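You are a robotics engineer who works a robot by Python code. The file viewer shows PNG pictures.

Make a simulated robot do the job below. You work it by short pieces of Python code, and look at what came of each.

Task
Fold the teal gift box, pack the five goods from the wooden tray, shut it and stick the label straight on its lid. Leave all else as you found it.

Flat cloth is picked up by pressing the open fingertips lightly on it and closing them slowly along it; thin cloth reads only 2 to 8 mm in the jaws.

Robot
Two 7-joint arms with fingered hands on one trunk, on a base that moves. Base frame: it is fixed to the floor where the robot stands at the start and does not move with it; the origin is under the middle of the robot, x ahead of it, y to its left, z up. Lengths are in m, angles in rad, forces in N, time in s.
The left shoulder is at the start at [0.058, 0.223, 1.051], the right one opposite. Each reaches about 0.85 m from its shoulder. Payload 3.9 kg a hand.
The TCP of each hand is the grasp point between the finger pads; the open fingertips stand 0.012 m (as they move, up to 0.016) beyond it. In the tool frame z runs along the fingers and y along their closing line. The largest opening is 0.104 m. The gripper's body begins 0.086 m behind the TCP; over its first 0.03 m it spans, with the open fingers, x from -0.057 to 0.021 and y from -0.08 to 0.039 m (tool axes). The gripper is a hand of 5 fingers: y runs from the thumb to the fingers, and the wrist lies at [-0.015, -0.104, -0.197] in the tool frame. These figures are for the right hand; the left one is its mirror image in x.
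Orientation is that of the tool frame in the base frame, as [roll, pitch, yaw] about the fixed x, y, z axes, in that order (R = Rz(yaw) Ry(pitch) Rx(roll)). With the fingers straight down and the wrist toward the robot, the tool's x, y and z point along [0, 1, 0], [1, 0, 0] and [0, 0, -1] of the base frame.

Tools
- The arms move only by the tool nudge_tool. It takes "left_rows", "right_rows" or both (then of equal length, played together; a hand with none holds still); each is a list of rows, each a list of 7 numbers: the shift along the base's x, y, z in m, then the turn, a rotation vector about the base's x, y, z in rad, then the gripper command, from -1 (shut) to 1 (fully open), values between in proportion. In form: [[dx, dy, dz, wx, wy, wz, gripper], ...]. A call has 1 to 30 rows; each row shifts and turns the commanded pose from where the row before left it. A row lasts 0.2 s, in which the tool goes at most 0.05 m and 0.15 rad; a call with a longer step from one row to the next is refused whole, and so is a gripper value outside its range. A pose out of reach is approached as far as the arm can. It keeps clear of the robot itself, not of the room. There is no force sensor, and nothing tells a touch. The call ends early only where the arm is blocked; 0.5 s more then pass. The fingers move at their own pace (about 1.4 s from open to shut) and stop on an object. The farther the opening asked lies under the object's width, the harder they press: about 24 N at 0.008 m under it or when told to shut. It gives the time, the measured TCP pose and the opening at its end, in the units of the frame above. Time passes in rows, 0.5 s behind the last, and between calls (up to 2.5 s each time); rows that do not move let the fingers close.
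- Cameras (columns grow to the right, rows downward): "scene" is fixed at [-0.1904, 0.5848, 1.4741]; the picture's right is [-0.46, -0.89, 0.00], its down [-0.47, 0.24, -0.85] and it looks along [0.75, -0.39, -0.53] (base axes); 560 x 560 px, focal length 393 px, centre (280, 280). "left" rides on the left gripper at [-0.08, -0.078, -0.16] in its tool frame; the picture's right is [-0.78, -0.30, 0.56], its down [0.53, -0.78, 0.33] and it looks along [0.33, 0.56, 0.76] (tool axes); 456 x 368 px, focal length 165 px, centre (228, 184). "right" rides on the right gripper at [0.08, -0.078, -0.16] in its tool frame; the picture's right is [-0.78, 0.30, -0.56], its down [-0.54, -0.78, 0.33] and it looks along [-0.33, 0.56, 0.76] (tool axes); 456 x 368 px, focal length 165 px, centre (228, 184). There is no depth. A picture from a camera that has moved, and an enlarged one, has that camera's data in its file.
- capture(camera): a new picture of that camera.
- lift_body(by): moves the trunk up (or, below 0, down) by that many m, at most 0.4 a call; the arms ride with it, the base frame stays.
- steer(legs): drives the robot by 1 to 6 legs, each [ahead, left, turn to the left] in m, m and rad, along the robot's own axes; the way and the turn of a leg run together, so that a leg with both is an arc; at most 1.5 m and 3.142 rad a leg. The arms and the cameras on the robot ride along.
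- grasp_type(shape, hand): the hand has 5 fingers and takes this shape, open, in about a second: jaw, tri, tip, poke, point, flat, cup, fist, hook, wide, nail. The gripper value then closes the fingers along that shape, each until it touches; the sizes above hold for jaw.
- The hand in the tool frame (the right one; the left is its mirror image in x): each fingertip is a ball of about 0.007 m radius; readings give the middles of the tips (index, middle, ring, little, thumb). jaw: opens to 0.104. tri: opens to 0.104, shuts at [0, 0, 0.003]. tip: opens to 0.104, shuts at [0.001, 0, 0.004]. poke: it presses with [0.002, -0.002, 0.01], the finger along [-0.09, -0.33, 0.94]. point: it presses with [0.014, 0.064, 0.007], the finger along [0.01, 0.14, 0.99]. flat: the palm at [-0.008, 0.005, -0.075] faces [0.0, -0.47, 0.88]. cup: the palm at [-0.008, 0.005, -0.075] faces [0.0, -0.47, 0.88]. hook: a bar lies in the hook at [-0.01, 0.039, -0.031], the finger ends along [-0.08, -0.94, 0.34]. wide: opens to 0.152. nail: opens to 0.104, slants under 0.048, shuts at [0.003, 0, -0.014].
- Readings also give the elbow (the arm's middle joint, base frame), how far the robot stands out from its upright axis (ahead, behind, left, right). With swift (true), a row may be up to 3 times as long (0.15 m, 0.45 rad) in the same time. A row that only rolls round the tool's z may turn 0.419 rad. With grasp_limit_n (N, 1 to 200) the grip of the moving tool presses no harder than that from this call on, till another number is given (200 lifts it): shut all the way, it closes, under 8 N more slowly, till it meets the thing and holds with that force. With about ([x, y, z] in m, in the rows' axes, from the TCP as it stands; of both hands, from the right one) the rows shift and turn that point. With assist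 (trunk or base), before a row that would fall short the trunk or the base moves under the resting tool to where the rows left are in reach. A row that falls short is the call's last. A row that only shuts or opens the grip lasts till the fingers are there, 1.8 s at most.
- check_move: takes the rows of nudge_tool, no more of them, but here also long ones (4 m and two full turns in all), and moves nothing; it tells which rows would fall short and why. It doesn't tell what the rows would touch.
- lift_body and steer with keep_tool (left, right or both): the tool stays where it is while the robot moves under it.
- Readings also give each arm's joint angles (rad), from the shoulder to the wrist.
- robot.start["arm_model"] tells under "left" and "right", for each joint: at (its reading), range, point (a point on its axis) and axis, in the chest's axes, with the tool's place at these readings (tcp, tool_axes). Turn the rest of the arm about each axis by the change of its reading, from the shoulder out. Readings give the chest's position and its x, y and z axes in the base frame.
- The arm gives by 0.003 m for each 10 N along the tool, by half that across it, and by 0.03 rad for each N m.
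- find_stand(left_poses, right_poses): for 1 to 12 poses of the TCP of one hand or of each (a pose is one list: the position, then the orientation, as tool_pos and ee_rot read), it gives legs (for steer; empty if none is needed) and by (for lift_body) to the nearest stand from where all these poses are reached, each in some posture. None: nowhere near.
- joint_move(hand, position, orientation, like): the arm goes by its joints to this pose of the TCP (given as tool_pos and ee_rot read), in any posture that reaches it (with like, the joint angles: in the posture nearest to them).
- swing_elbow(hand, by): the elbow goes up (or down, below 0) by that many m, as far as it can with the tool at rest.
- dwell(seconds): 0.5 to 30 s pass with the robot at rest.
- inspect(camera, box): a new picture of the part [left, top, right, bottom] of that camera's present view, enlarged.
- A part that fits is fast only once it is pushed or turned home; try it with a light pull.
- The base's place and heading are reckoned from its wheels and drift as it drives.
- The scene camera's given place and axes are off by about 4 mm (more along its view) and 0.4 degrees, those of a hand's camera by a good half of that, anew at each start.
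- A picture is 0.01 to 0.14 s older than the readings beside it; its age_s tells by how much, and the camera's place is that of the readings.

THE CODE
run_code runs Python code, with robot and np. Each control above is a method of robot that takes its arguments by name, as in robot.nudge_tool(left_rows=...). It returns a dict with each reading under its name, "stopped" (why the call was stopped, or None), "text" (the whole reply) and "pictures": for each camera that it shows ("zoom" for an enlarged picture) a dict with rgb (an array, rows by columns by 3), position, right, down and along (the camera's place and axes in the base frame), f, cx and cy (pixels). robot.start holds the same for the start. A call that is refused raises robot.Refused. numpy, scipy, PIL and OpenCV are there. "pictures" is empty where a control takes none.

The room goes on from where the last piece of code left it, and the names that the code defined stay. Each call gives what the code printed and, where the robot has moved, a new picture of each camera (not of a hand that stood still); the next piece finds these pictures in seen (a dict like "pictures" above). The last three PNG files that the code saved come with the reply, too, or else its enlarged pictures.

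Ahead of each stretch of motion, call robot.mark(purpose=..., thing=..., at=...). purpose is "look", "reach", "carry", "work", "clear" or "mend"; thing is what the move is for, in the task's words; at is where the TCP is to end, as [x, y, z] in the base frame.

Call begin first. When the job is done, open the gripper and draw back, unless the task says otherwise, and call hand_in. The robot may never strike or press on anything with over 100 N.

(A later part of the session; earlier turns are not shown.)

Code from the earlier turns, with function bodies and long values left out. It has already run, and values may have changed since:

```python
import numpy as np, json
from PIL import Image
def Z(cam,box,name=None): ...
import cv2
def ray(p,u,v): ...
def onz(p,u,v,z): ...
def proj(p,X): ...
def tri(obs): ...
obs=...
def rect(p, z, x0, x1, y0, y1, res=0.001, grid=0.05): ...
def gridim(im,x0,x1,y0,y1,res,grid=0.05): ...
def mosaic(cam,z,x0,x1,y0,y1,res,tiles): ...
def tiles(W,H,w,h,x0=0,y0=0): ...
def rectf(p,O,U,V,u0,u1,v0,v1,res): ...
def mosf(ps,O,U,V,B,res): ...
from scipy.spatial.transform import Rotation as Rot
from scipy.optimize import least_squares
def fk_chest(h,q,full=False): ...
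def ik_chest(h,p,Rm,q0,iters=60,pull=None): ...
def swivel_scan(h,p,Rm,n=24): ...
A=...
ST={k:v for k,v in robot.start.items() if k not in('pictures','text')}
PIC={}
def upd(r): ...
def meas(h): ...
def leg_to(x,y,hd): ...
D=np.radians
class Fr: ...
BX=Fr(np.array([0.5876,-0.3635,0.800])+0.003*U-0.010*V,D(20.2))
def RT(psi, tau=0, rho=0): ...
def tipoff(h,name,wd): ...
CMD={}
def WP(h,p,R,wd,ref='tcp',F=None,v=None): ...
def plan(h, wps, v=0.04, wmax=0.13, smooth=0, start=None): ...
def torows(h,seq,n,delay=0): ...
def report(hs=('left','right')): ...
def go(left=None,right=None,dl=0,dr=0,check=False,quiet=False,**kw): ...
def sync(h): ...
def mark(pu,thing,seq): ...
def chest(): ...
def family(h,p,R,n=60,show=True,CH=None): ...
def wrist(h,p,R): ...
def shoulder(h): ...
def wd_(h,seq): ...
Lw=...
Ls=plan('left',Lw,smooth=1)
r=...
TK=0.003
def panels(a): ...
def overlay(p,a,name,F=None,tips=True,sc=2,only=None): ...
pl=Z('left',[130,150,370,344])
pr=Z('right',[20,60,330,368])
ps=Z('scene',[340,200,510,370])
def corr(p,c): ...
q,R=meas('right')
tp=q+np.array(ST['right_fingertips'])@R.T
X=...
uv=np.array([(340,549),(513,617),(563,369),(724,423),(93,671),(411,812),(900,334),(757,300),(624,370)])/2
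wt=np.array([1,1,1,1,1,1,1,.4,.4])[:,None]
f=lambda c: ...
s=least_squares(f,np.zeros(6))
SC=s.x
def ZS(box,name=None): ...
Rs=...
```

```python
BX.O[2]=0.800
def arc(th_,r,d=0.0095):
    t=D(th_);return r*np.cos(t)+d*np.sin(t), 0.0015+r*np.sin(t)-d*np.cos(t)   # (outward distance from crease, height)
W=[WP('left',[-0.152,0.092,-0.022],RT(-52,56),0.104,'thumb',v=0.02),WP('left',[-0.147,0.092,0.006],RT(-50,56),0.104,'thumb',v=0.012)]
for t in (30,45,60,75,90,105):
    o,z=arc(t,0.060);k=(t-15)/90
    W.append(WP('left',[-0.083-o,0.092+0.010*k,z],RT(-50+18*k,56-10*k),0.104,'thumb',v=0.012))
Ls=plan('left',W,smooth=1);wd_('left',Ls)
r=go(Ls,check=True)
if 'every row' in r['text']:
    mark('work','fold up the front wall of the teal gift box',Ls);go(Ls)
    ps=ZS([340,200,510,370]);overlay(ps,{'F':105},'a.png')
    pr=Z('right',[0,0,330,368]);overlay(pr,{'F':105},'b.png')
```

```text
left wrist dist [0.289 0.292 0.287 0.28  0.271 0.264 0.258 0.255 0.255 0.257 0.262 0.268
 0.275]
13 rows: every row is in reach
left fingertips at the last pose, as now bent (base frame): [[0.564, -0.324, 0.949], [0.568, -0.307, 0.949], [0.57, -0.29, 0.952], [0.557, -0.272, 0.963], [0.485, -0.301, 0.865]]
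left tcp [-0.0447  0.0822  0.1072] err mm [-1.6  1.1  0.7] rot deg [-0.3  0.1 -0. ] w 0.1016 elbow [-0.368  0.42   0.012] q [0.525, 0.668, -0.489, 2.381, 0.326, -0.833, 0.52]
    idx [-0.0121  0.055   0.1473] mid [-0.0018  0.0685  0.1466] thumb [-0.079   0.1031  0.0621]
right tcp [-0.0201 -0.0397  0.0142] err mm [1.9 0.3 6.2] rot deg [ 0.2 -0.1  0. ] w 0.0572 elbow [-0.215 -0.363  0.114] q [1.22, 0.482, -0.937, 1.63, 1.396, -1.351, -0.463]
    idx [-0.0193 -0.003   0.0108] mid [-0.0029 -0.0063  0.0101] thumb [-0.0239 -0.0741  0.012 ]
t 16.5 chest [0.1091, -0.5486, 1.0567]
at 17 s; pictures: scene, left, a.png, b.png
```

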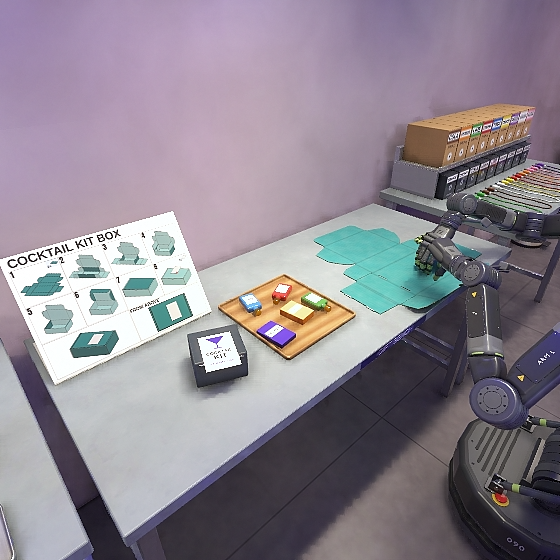

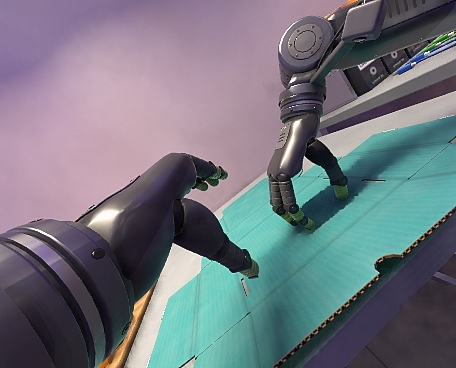

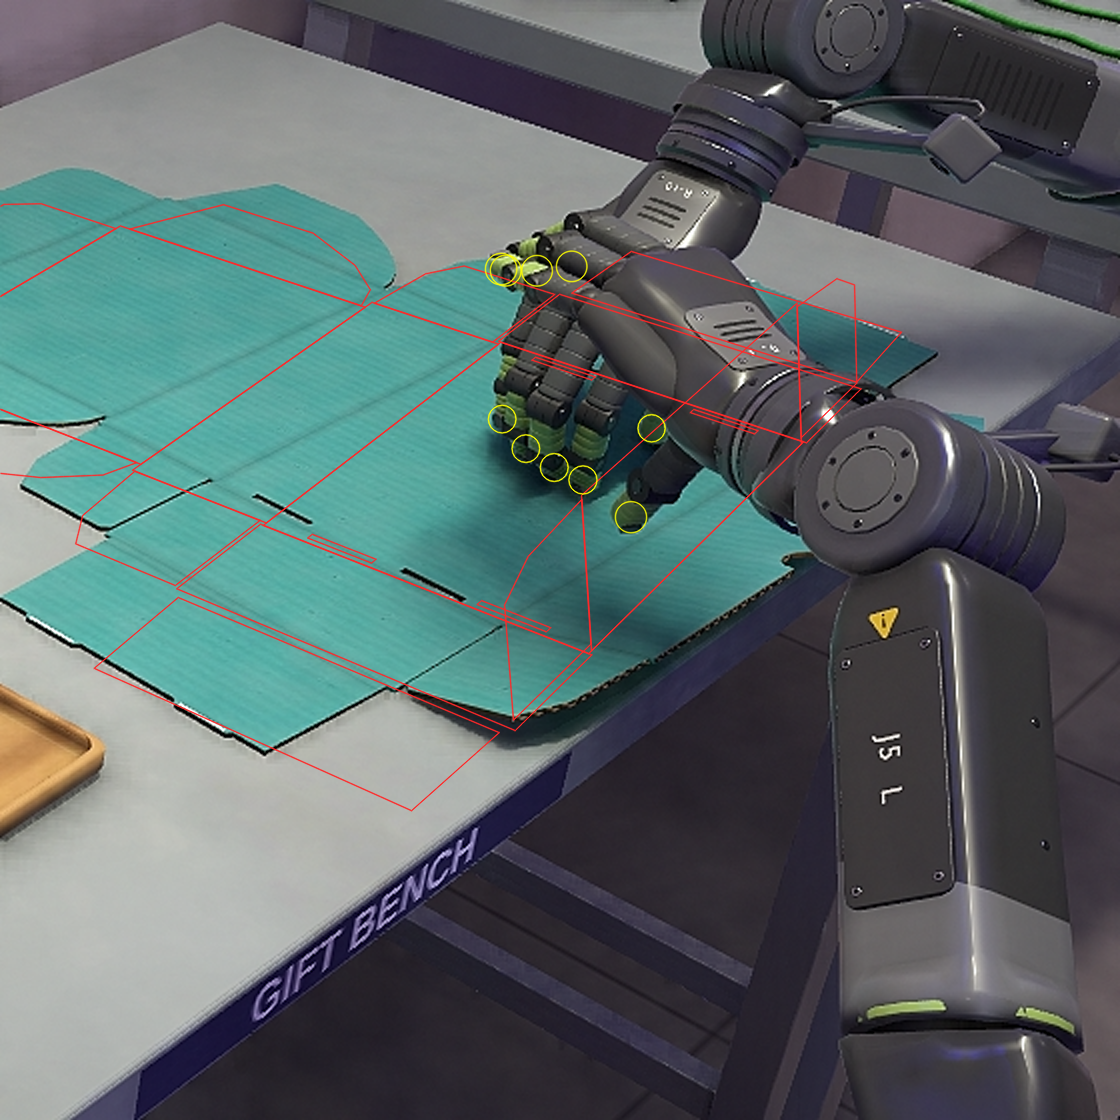

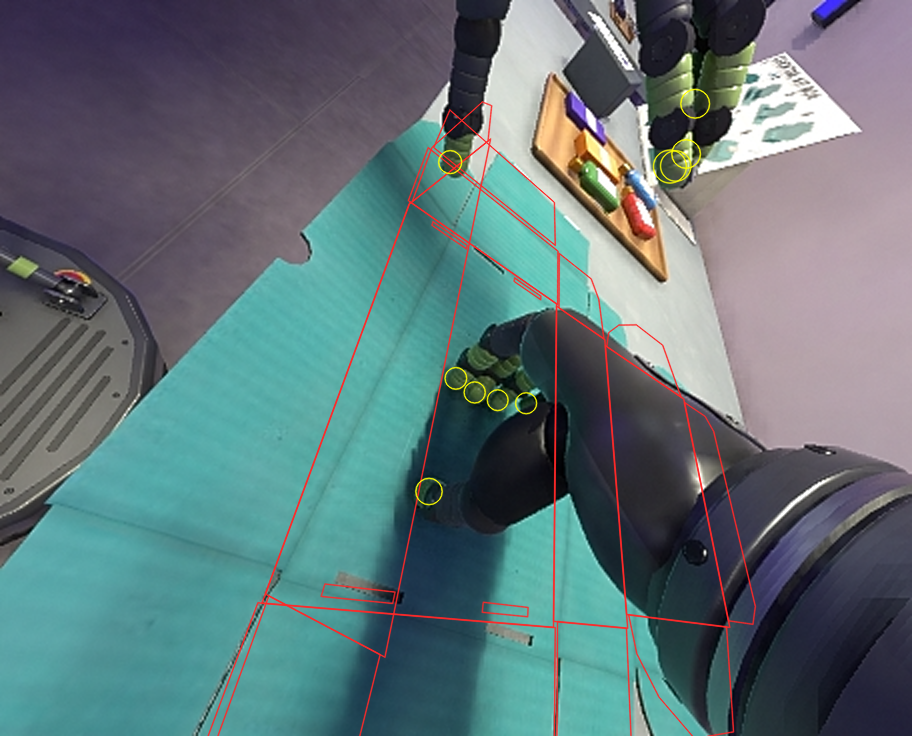

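```python
def mpt(n,i,a):
    P=panels(a)[n]
    return P.mean(0) if i=='c' else P[i]
def fit(obs,a,free=(),pose=True,F=None,z=False,show=True):
    # obs: list of (pic, panel, vertex, u, v)
    F=F or BX;free=list(free)
    def unpack(x):
        G=Fr(F.O+[x[0],x[1],x[3]],F.th+x[2]);b=dict(a);b.update({k:x[4+i] for i,k in enumerate(free)});return G,b
    def f(x):
        G,b=unpack(x);P=panels(b);res=[]
        for p,n,i,u,v in obs:
            X=G.w(P[n].mean(0) if i=='c' else (P[n][i] if isinstance(i,int) else P[n][i[0]]*(1-i[2])+P[n][i[1]]*i[2]))
            d=(X-p['position'])@p['along'];res+=list((proj(p,X)[0]-[u,v])*d/p['f']*1e3)
        return np.r_[res,x[:3]*(1 if pose else 1e6),x[3]*(100 if z else 1e6)]
    s=least_squares(f,np.r_[0,0,0,0,[a.get(k,0) for k in free]],x_scale=np.r_[.001,.001,.01,.001,np.ones(len(free))]);G,b=unpack(s.x)
    if show: print('shift',np.round(F.b(G.O),4),'turn',round(np.degrees(s.x[2]),2),'heading',round(np.degrees(G.th),2),{k:round(b[k],1) for k in free},'res mm',np.round(f(s.x)[:-4],1))
    return G,b
pl=PIC['left']
obs=[(ps,'slotL1','c',283/2,509/2),(ps,'slotL0','c',433/2,584/2),(ps,'IL',1,266/2,750/2),(ps,'IR',1,937/2,353/2),(ps,'eBL',1,21/2,485/2),
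 (pr,'slotR0','c',370/2,588/2),(pr,'slotR1','c',510/2,634/2),(pr,'F',3,48/2,503/2),(pr,'F',(2,3,0.5),293/2,245/2),(ps,'F',(2,3,0.5),800/2,560/2),(pl,'F',(2,3,0.5),391,262)]
G,A=fit(obs,{'F':20},['F'])
overlay(ps,A,'a.png',G);overlay(pr,A,'b.png',G)
p2=Z('left',[250,140,400,260]);overlay(p2,A,'c.png',G,only=['base'])
```

```text
Traceback (most recent call last):
  File "code23", line 19, in <module>
    pl=PIC['left']
       ~~~^^^^^^^^
KeyError: 'left'
at 17 s; pictures: none, as the robot has not moved
```

```python
pl=seen['left'] if 'left' in seen else Z('left',[0,0,456,368])
obs=[(ps,'slotL1','c',283/2,509/2),(ps,'slotL0','c',433/2,584/2),(ps,'IL',1,266/2,750/2),(ps,'IR',1,937/2,353/2),(ps,'eBL',1,21/2,485/2),
 (pr,'slotR0','c',370/2,588/2),(pr,'slotR1','c',510/2,634/2),(pr,'F',3,48/2,503/2),(pr,'F',(2,3,0.5),293/2,245/2),(ps,'F',(2,3,0.5),800/2,560/2),(pl,'F',(2,3,0.5),391,262)]
G,A=fit(obs,{'F':20},['F'])
overlay(ps,A,'a.png',G);overlay(pr,A,'b.png',G)
p2=Z('left',[250,140,400,260]);overlay(p2,A,'c.png',G,only=['base'])
```

```text
shift [ 0.0251 -0.0065  0.    ] turn -9.7 heading 10.5 {'F': np.float64(12.5)} res mm [-4.3 -2.9 -5.4 -2.6 -7.4 -3.8 -0.6 -1.1 37.5 18.1  0.8 -0.  -0.5  1.4
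  3.7 -2.7  1.1  3.  -2.7  1.6 -7.4  2.4]
at 17 s; pictures: a.png, b.png, c.png
```

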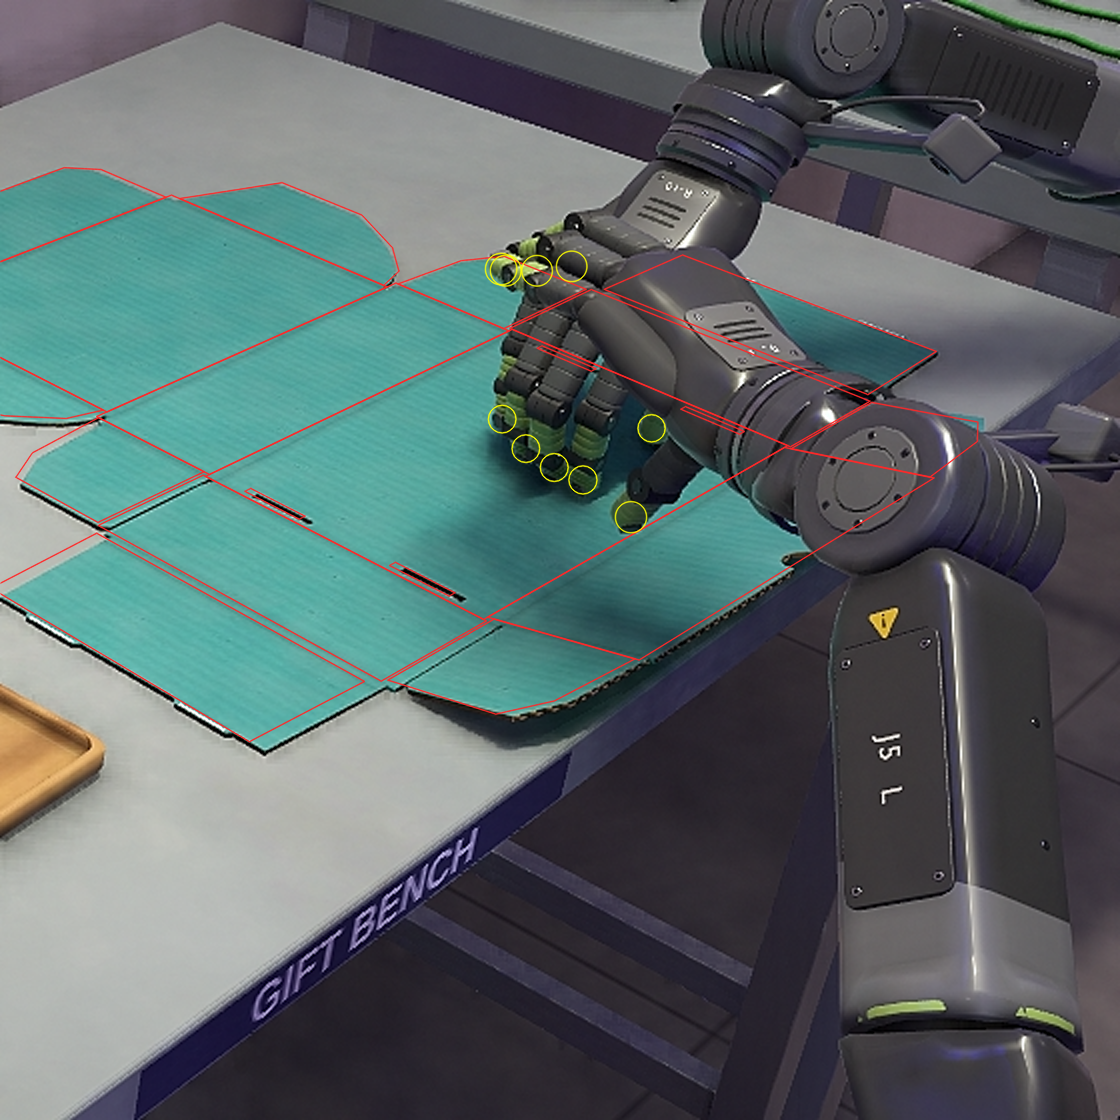

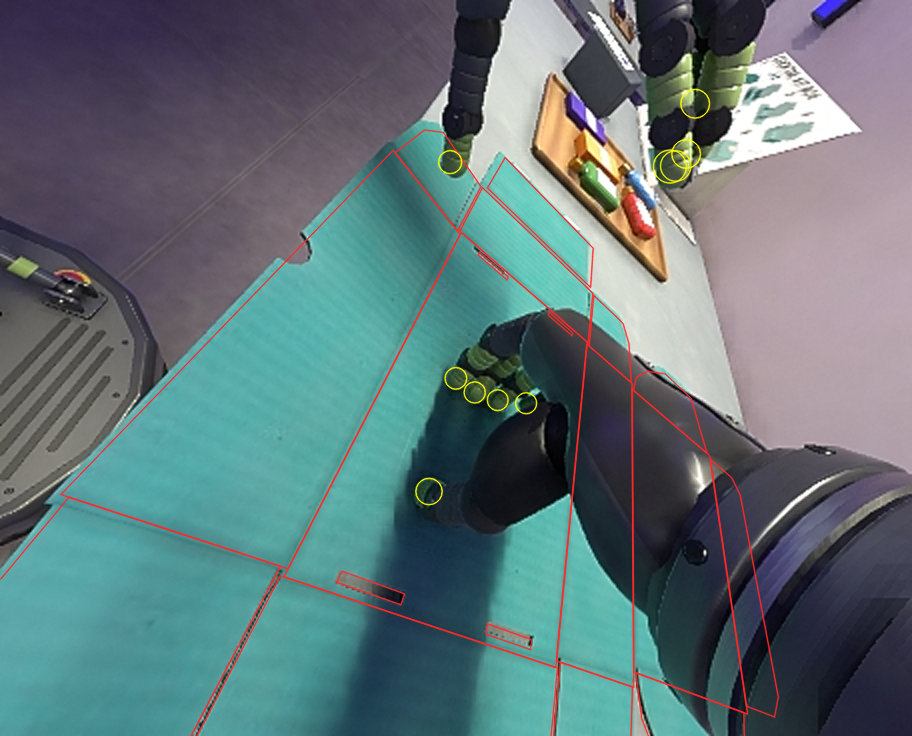

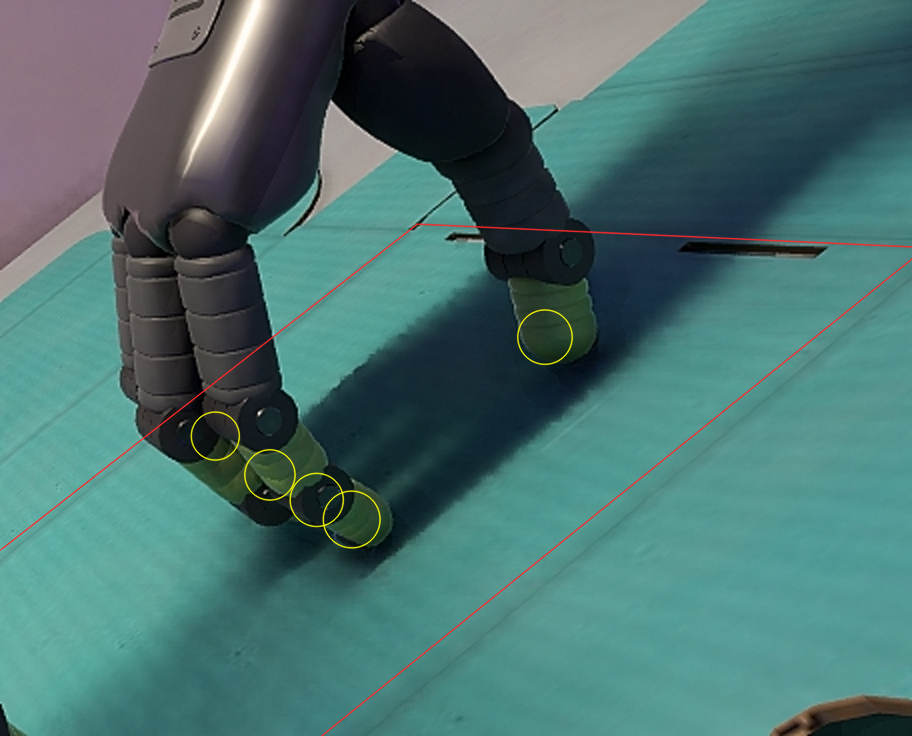

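```python
obs[4]=(ps,'eBL',2,21/2,485/2)
obs=[o for i,o in enumerate(obs) if i!=4]
G,A=fit(obs,{'F':20},['F'])
def hand_grid(p,h,name,xplane=0.0,sc=2):
    q,R=meas(h);im=cv2.resize(p['rgb'],None,fx=sc,fy=sc,interpolation=cv2.INTER_CUBIC);Image.fromarray(im).save(name)
hl=Z('left',[120,130,290,300]);hr=Z('right',[130,0,330,130]);hs=ZS([405,215,495,305])
for p,n in((hl,'a'),(hr,'b'),(hs,'c')): hand_grid(p,'left',n+'.png')
```

```text
shift [ 0.0217 -0.0057 -0.    ] turn -8.75 heading 11.45 {'F': np.float64(14.2)} res mm [-0.5 -0.3 -0.5 -0.4 -0.1 -0.3 -1.2 -1.9 -0.7  0.1 -1.4 -0.1 -0.6 -0.7
 -2.6  1.   1.9  0.2 -3.3  0.8]
at 17 s; pictures: a.png, b.png, c.png
```

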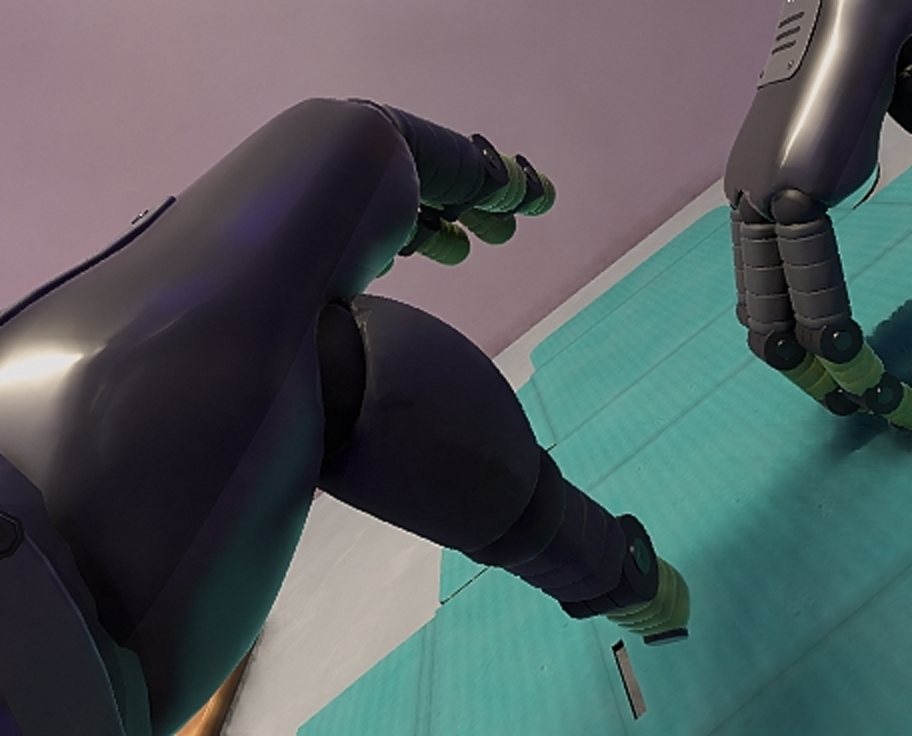

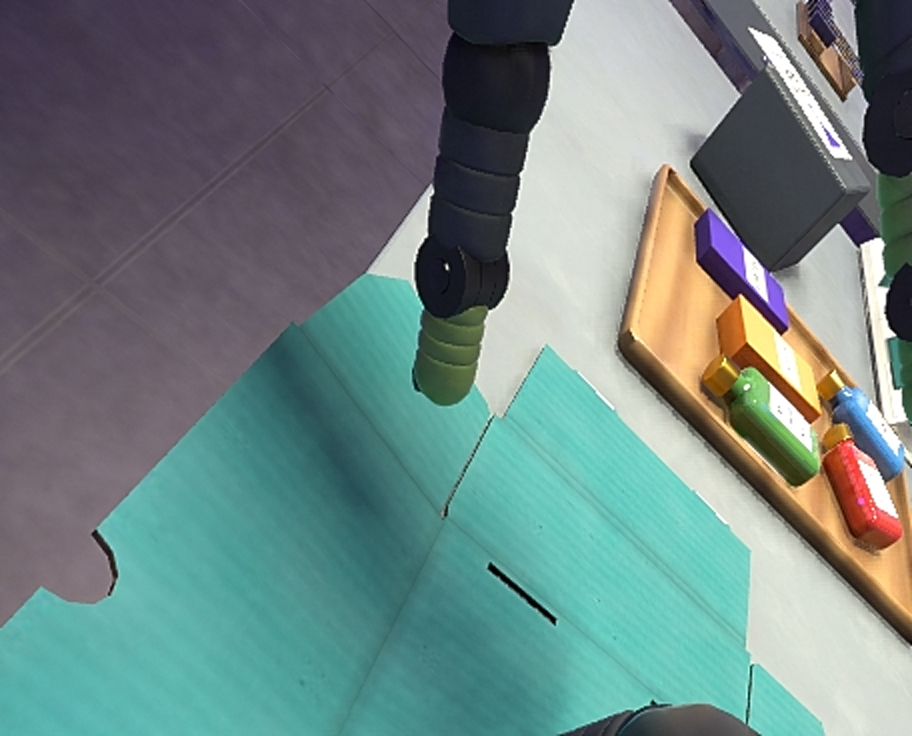

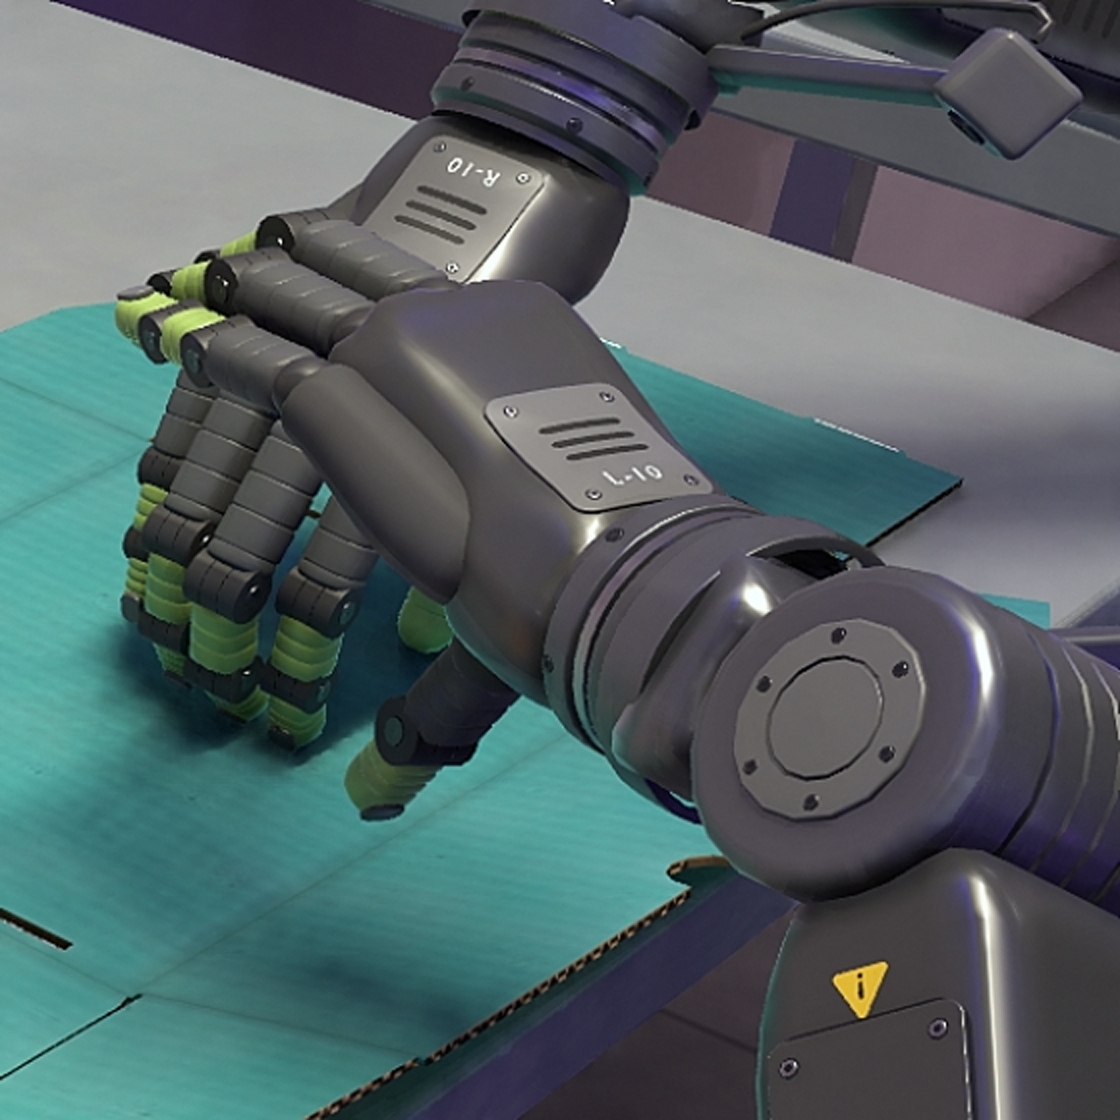

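```python
BX_old=BX;BX=G
q,R=meas('left')
def tl(o): 
    X,res=tri([(p,u/2,v/2) for p,u,v in o]);return np.round((X-q)@R,4),res
print('tip',tl([(hl,662,606),(hr,445,375),(hs,381,785)]))
print('IP',tl([(hl,608,568),(hr,462,278),(hs,426,737)]))
print('MCP',tl([(hl,515,507),(hr,497,82)]))
print('nail',tl([(hl,666,637),(hs,381,813)]))
print(ST['left_fingertips'])
# right hand (60 mm) from the left camera, assuming index plane x=0.006 and thumb plane x=0
q2,R2=meas('right')
def onx(p,u,v,x):
    o,d=ray(p,u/2,v/2);o=(o-q2)@R2;d=d@R2;return np.round(o+d*(x-o[0])/d[0],4)
for n,(u,v),x in[('idx tip',(365,518),.006),('DIP',(322,492),.006),('PIP',(255,420),.006),('MCP',(208,238),.006),('th tip',(556,335),0),('th IP',(540,252),0),('th MCP',(482,135),0),('th base',(390,45),0)]: print(n,onx(p2,u,v,x))
```

```text
tip (array([-0.0001, -0.059 ,  0.0037]), [array([-2.3, -3.2]), array([-3.8, -0.2]), array([-2.1, -0. ])])
IP (array([-0.0012, -0.0516, -0.0167]), [array([-1.3, -1. ]), array([-3.4,  0. ]), array([-2.1, -1.6])])
MCP (array([-0.0032, -0.04  , -0.0482]), [array([-3.9, -3.1]), array([-3.7,  3.4])])
nail (array([ 0.001 , -0.0661,  0.0035]), [array([-0.4, -0.9]), array([0.2, 0.6])])
[[-0.006, 0.058, 0.0025], [0.0109, 0.0587, 0.004], [0.0286, 0.0601, 0.0008], [0.0436, 0.0563, -0.0186], [-0.0002, -0.0604, 0.0024]]
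idx tip [0.006  0.0335 0.0053]
DIP [ 0.006   0.0386 -0.0072]
PIP [ 0.006   0.042  -0.0326]
MCP [ 0.006   0.0263 -0.0757]
th tip [ 0.     -0.0359  0.0023]
th IP [ 0.     -0.044  -0.0182]
th MCP [ 0.     -0.0474 -0.0521]
th base [ 0.     -0.0399 -0.0846]
at 17 s; pictures: none, as the robot has not moved
```

```python
print(BX.b(shoulder('left')),BX.b(shoulder('right')))
Rs=plan('right',[WP('right',[-0.035,-0.04,0.026],RT(88,0),0.07,v=0.015),WP('right',[-0.02,-0.03,0.026],RT(85,0),0.104,v=0.015),WP('right',[-0.02,-0.03,0.018],RT(85,0),0.104,v=0.008),WP('right',[-0.02,-0.03,0.009],RT(85,0),0.104,v=0.005)])
W=[WP('left',[-0.165,0.095,0.045],RT(-32,42),0.07,'thumb',v=0.025),WP('left',[-0.182,0.095,0.015],RT(-32,48),0.05,'thumb',v=0.02),WP('left',[-0.175,0.09,0.003],RT(-28,50),0.05,'thumb',v=0.01)]
Ls=plan('left',W,smooth=1);wd_('left',Ls)
r=go(Ls,Rs,check=True)
if 'every row' in r['text']:
    mark('mend','front wall of the teal gift box',Ls);go(Ls,Rs)
    pl=Z('left',[130,130,370,324]);overlay(pl,A,'a.png')
    pr=Z('right',[0,0,330,368]);overlay(pr,A,'b.png')
```

```text
[-0.52794124  0.15375388  0.25016909] [-0.4615774  -0.28737024  0.25121428]
left wrist dist [0.263 0.254 0.248 0.245 0.248 0.253 0.257]
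7 rows: every row is in reach
left fingertips at the last pose, as now bent (base frame): [[0.479, -0.337, 0.874], [0.485, -0.321, 0.875], [0.488, -0.304, 0.878], [0.476, -0.285, 0.888], [0.407, -0.31, 0.785]]
right fingertips at the last pose, as now bent (base frame): [[0.592, -0.368, 0.805], [0.609, -0.366, 0.805], [0.625, -0.362, 0.809], [0.64, -0.359, 0.821], [0.608, -0.438, 0.806]]
left tcp [-0.1612  0.0846  0.0329] err mm [-3.   3.5  3.4] rot deg [ 0.   0.1 -0.2] w 0.048 elbow [-0.589  0.364  0.012] q [-0.03, 0.773, -0.337, 2.442, 0.204, -0.361, 0.428]
    idx [-0.1442  0.0688  0.0539] mid [-0.1357  0.0839  0.0538] thumb [-0.177   0.0928  0.0074]
right tcp [-0.0196 -0.0307  0.0132] err mm [ 0.4 -0.7  4.2] rot deg [ 0.8 -0.2 -0.1] w 0.098 elbow [-0.177 -0.373  0.117] q [1.227, 0.447, -0.939, 1.571, 1.358, -1.323, -0.431]
    idx [-0.0205  0.0286  0.0111] mid [-0.0036  0.0266  0.0117] thumb [-0.0247 -0.0896  0.0101]
t 18.4 chest [0.1084, -0.5497, 1.0577]
at 18 s; pictures: scene, right, left, a.png, b.png
```

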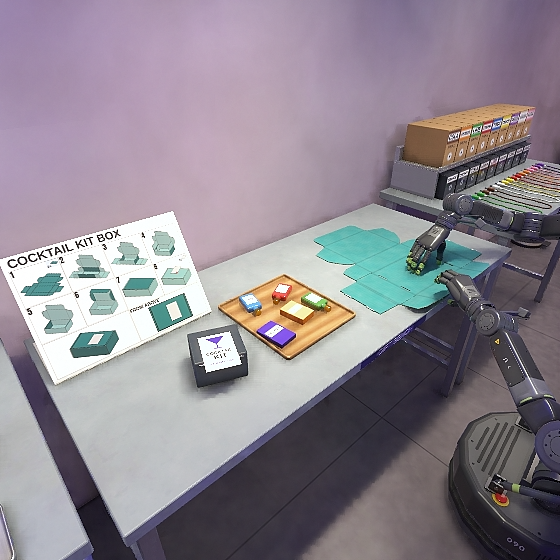

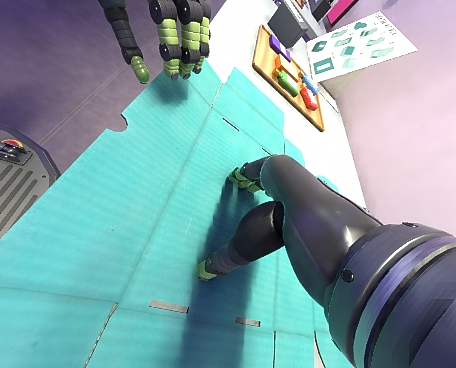

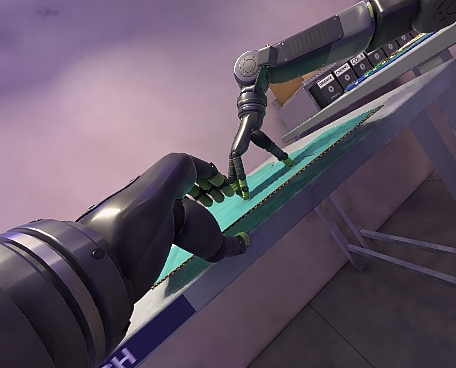

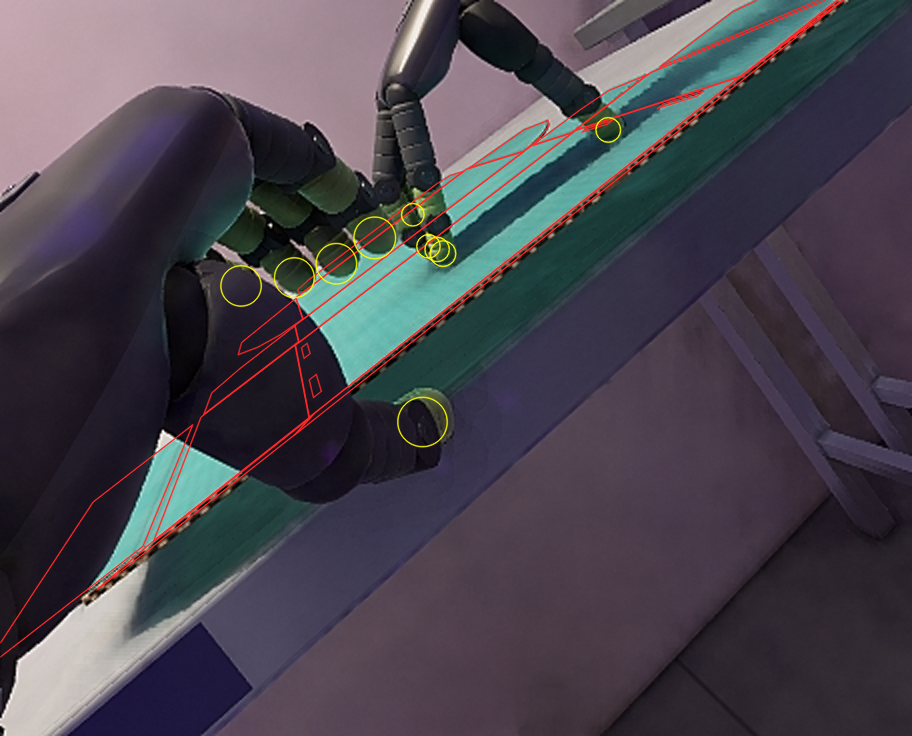

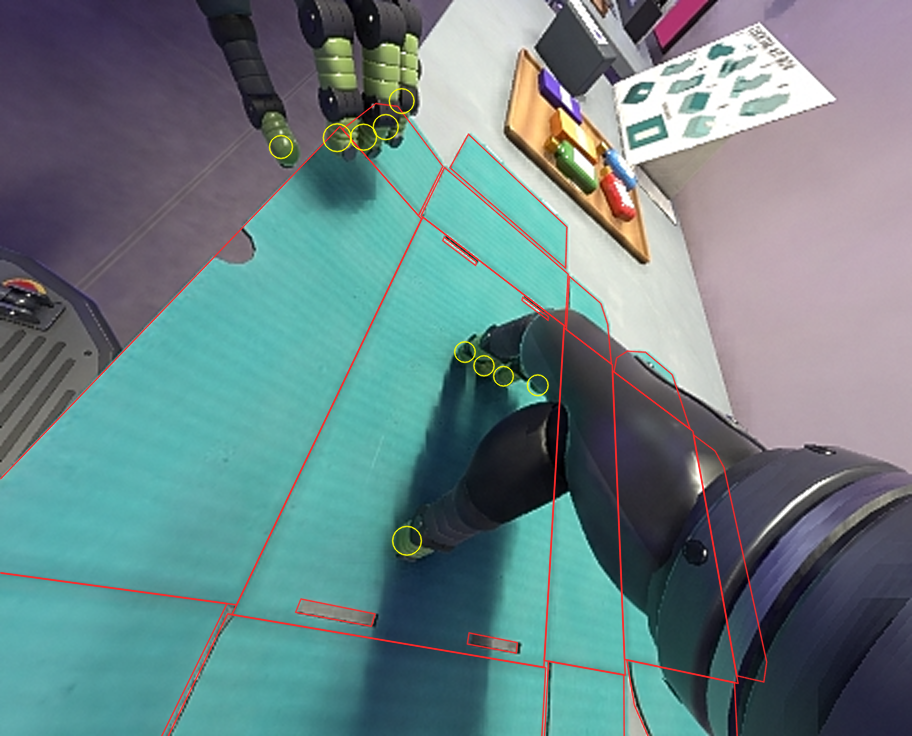

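```python
CMD['left'][0]=CMD['left'][0]+BX_old.R@np.array([-0.002,0.0029,0.0018])
W=[WP('left',[-0.163,0.09,0.007],RT(-27,50),0.05,'thumb',v=0.01),WP('left',[-0.156,0.09,0.014],RT(-26,50),0.05,'thumb',v=0.01)]
for t in (30,45,60):
    o,z=arc(t,0.063)
    W.append(WP('left',[-0.083-o,0.09,z],RT(-26,50),0.05,'thumb',v=0.01))
Ls=plan('left',W,smooth=1);wd_('left',Ls)
r=go(Ls,check=True)
if 'every row' in r['text']:
    mark('work','fold up the front wall of the teal gift box',Ls);go(Ls)
    ps=ZS([340,200,510,370]);overlay(ps,{'F':60},'a.png',sc=1.5)
    pr=Z('right',[0,0,330,368]);overlay(pr,{'F':60},'b.png')
```

```text
left wrist dist [0.26  0.262 0.263 0.264 0.265 0.265 0.266 0.269]
8 rows: every row is in reach
left fingertips at the last pose, as now bent (base frame): [[0.518, -0.323, 0.9], [0.522, -0.306, 0.9], [0.524, -0.29, 0.904], [0.521, -0.274, 0.913], [0.48, -0.307, 0.853]]
left tcp [-0.1069  0.0818  0.0764] err mm [-1.3  0.1 -1.4] rot deg [ 0.   0.4 -0.1] w 0.0521 elbow [-0.512  0.363  0.001] q [0.284, 0.71, -0.412, 2.403, 0.298, -0.595, 0.445]
    idx [-0.0884  0.0665  0.0985] mid [-0.0803  0.0815  0.0974] thumb [-0.1255  0.0914  0.0482]
right tcp [-0.0182 -0.0294  0.0131] err mm [1.8 0.6 4.1] rot deg [ 1.  -0.3 -0.4] w 0.0985 elbow [-0.178 -0.376  0.116] q [1.227, 0.449, -0.937, 1.573, 1.354, -1.318, -0.428]
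    idx [-0.0188  0.0298  0.0112] mid [-0.0007  0.0296  0.0104] thumb [-0.025  -0.0895  0.0112]
t 20.6 chest [0.1094, -0.549, 1.057]
at 21 s; pictures: scene, left, a.png, b.png
```

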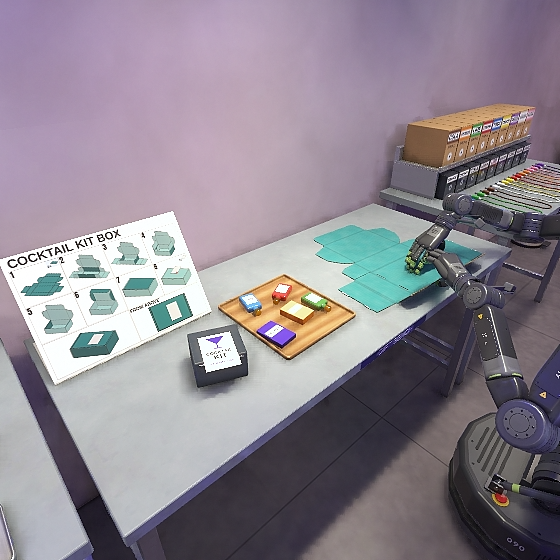

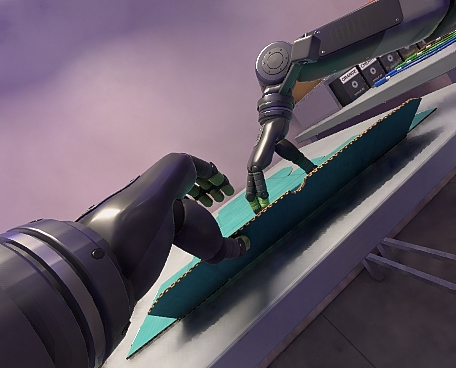

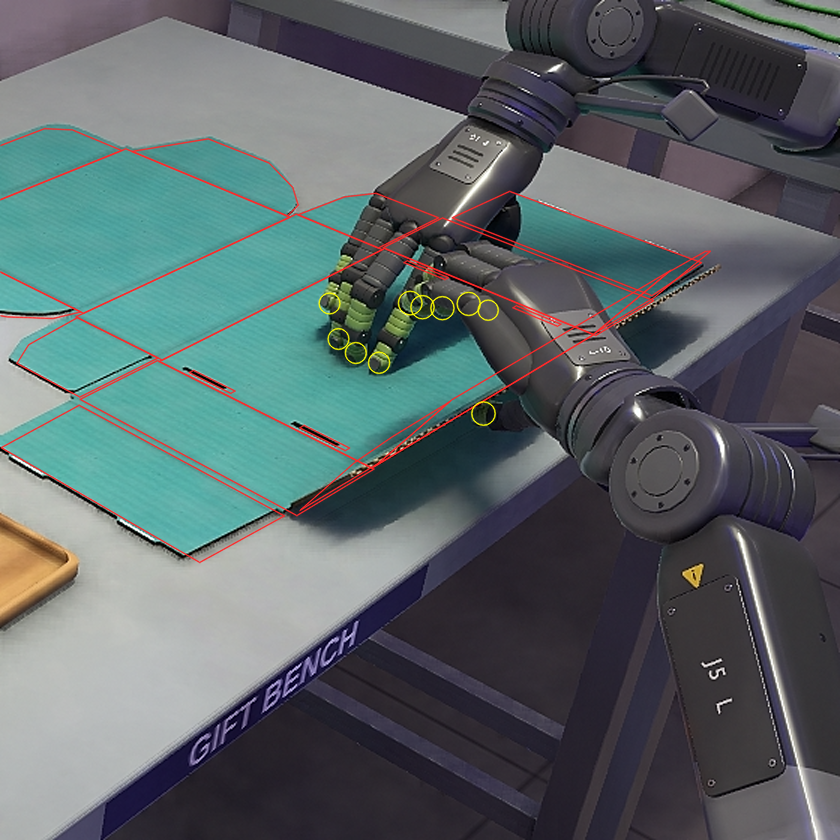

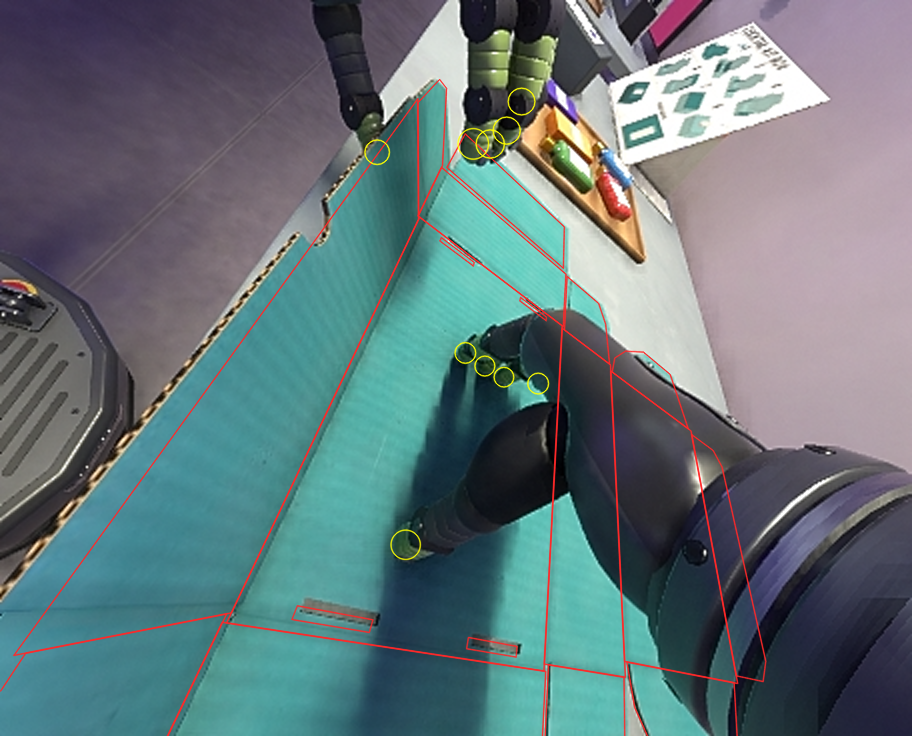

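```python
Rs=plan('right',[WP('right',[-0.02,-0.03,0.006],RT(85,0),0.104,v=0.003)])
W=[]
for t in (75,90,105,120):
    o,z=arc(t,0.063)
    W.append(WP('left',[-0.081-o,0.088,z],RT(-24,50-(t-60)*0.15),0.05,'thumb',v=0.01))
Ls=plan('left',W,smooth=1);wd_('left',Ls)
r=go(Ls,Rs,dl=1,check=True)
if 'every row' in r['text']:
    mark('work','fold up the front wall of the teal gift box',Ls);go(Ls,Rs,dl=1)
    ps=ZS([340,200,510,370]);overlay(ps,{'F':112},'a.png',sc=1.5)
    pr=Z('right',[0,0,330,368]);overlay(pr,{'F':112},'b.png')
```

```text
left wrist dist [0.27  0.273 0.279 0.286 0.293 0.302 0.311 0.32 ]
9 rows: every row is in reach
left fingertips at the last pose, as now bent (base frame): [[0.59, -0.312, 0.902], [0.594, -0.295, 0.902], [0.595, -0.279, 0.906], [0.593, -0.263, 0.916], [0.542, -0.294, 0.86]]
right fingertips at the last pose, as now bent (base frame): [[0.59, -0.345, 0.803], [0.608, -0.341, 0.802], [0.624, -0.34, 0.805], [0.639, -0.342, 0.825], [0.609, -0.463, 0.805]]
left tcp [-0.0356  0.0781  0.0848] err mm [ 1.3 -0.6  0.8] rot deg [-0.3  0.4 -0.1] w 0.0473 elbow [-0.417  0.356  0.017] q [0.644, 0.628, -0.546, 2.21, 0.438, -0.845, 0.435]
    idx [-0.0136  0.0623  0.1031] mid [-0.0062  0.0776  0.1018] thumb [-0.0538  0.0856  0.0642]
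right tcp [-0.0184 -0.0294  0.0126] err mm [1.6 0.6 6.6] rot deg [ 1.3 -0.4 -0.5] w 0.0949 elbow [-0.173 -0.376  0.114] q [1.223, 0.449, -0.937, 1.576, 1.351, -1.311, -0.428]
    idx [-0.0189  0.0299  0.0111] mid [-0.0018  0.0278  0.0102] thumb [-0.0243 -0.0845  0.0105]
t 23.1 chest [0.1093, -0.5495, 1.0572]
at 24 s; pictures: scene, right, left, a.png, b.png
```

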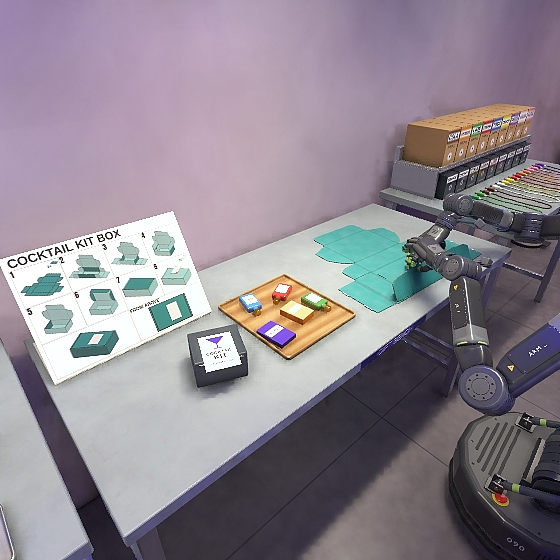

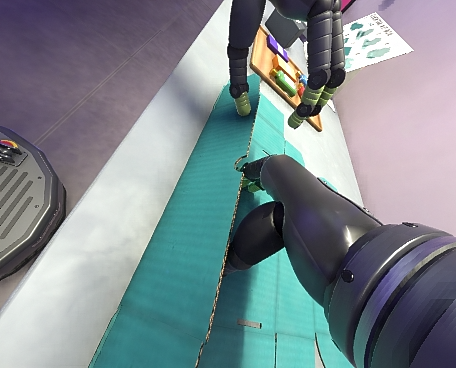

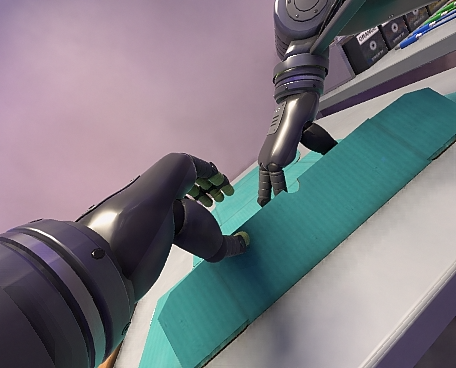

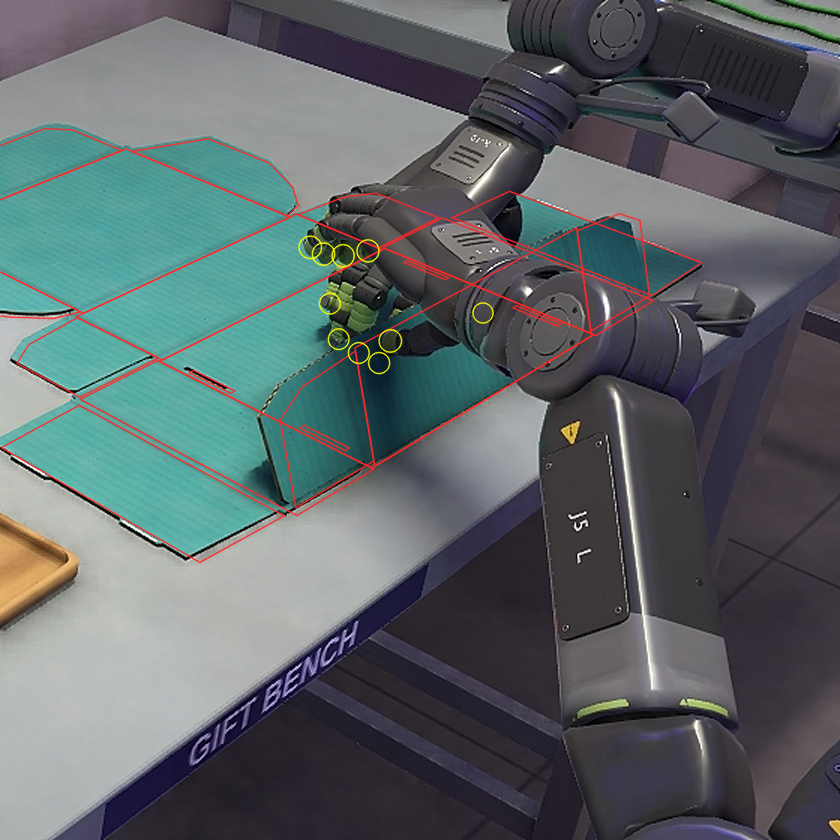

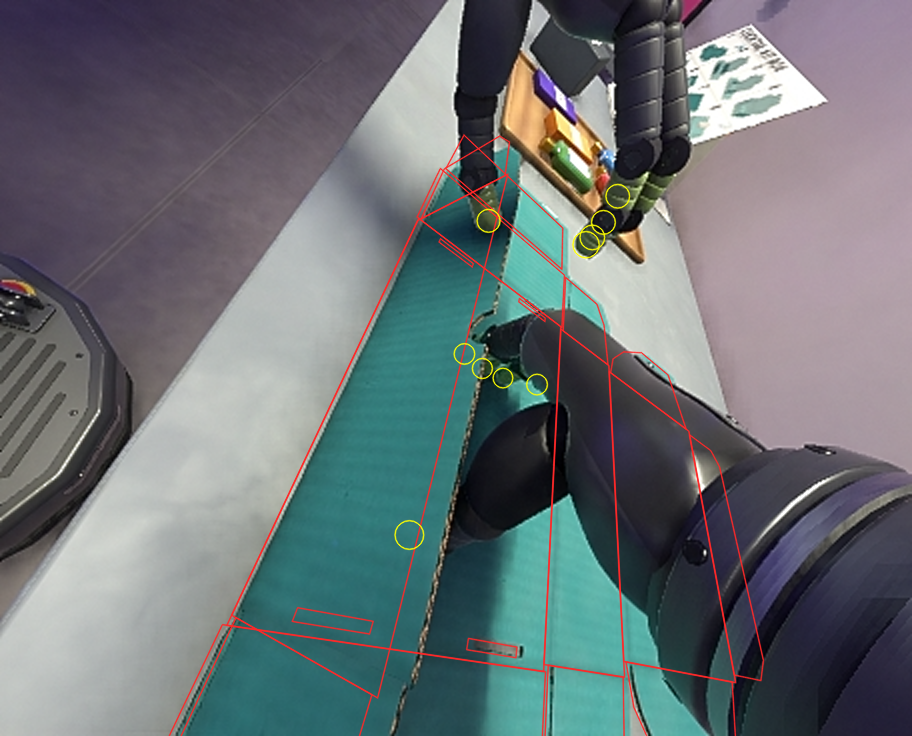

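```python
W=[WP('left',[-0.09,0.09,0.066],RT(-26,41),0.05,'thumb',v=0.012),WP('left',[-0.135,0.10,0.066],RT(-32,41),0.05,'thumb',v=0.018)]
Ls=plan('left',W,smooth=1)
mark('clear','front wall of the teal gift box',Ls);go(Ls)
ps=ZS([340,200,510,370]);overlay(ps,{'F':90},'a.png',sc=1.5)
pr=Z('right',[0,0,330,368]);overlay(pr,{'F':90},'b.png')
```

```text
left tcp [-0.1152  0.0865  0.0912] err mm [ 0.4 -1.3  2. ] rot deg [-0.2 -0.2  0.1] w 0.0505 elbow [-0.483  0.405  0.053] q [0.483, 0.883, -0.459, 2.41, 0.618, -0.7, 0.419]
    idx [-0.0957  0.0679  0.1097] mid [-0.0863  0.082   0.1085] thumb [-0.1338  0.1002  0.0671]
right tcp [-0.0185 -0.0289  0.0126] err mm [1.5 1.1 6.6] rot deg [ 1.2 -0.6 -0.3] w 0.0948 elbow [-0.173 -0.376  0.114] q [1.223, 0.449, -0.937, 1.576, 1.351, -1.311, -0.429]
    idx [-0.0191  0.0303  0.0109] mid [-0.002   0.0282  0.0102] thumb [-0.0243 -0.0841  0.0106]
t 25.4 chest [0.1092, -0.5491, 1.0572]
at 26 s; pictures: scene, left, a.png, b.png
```

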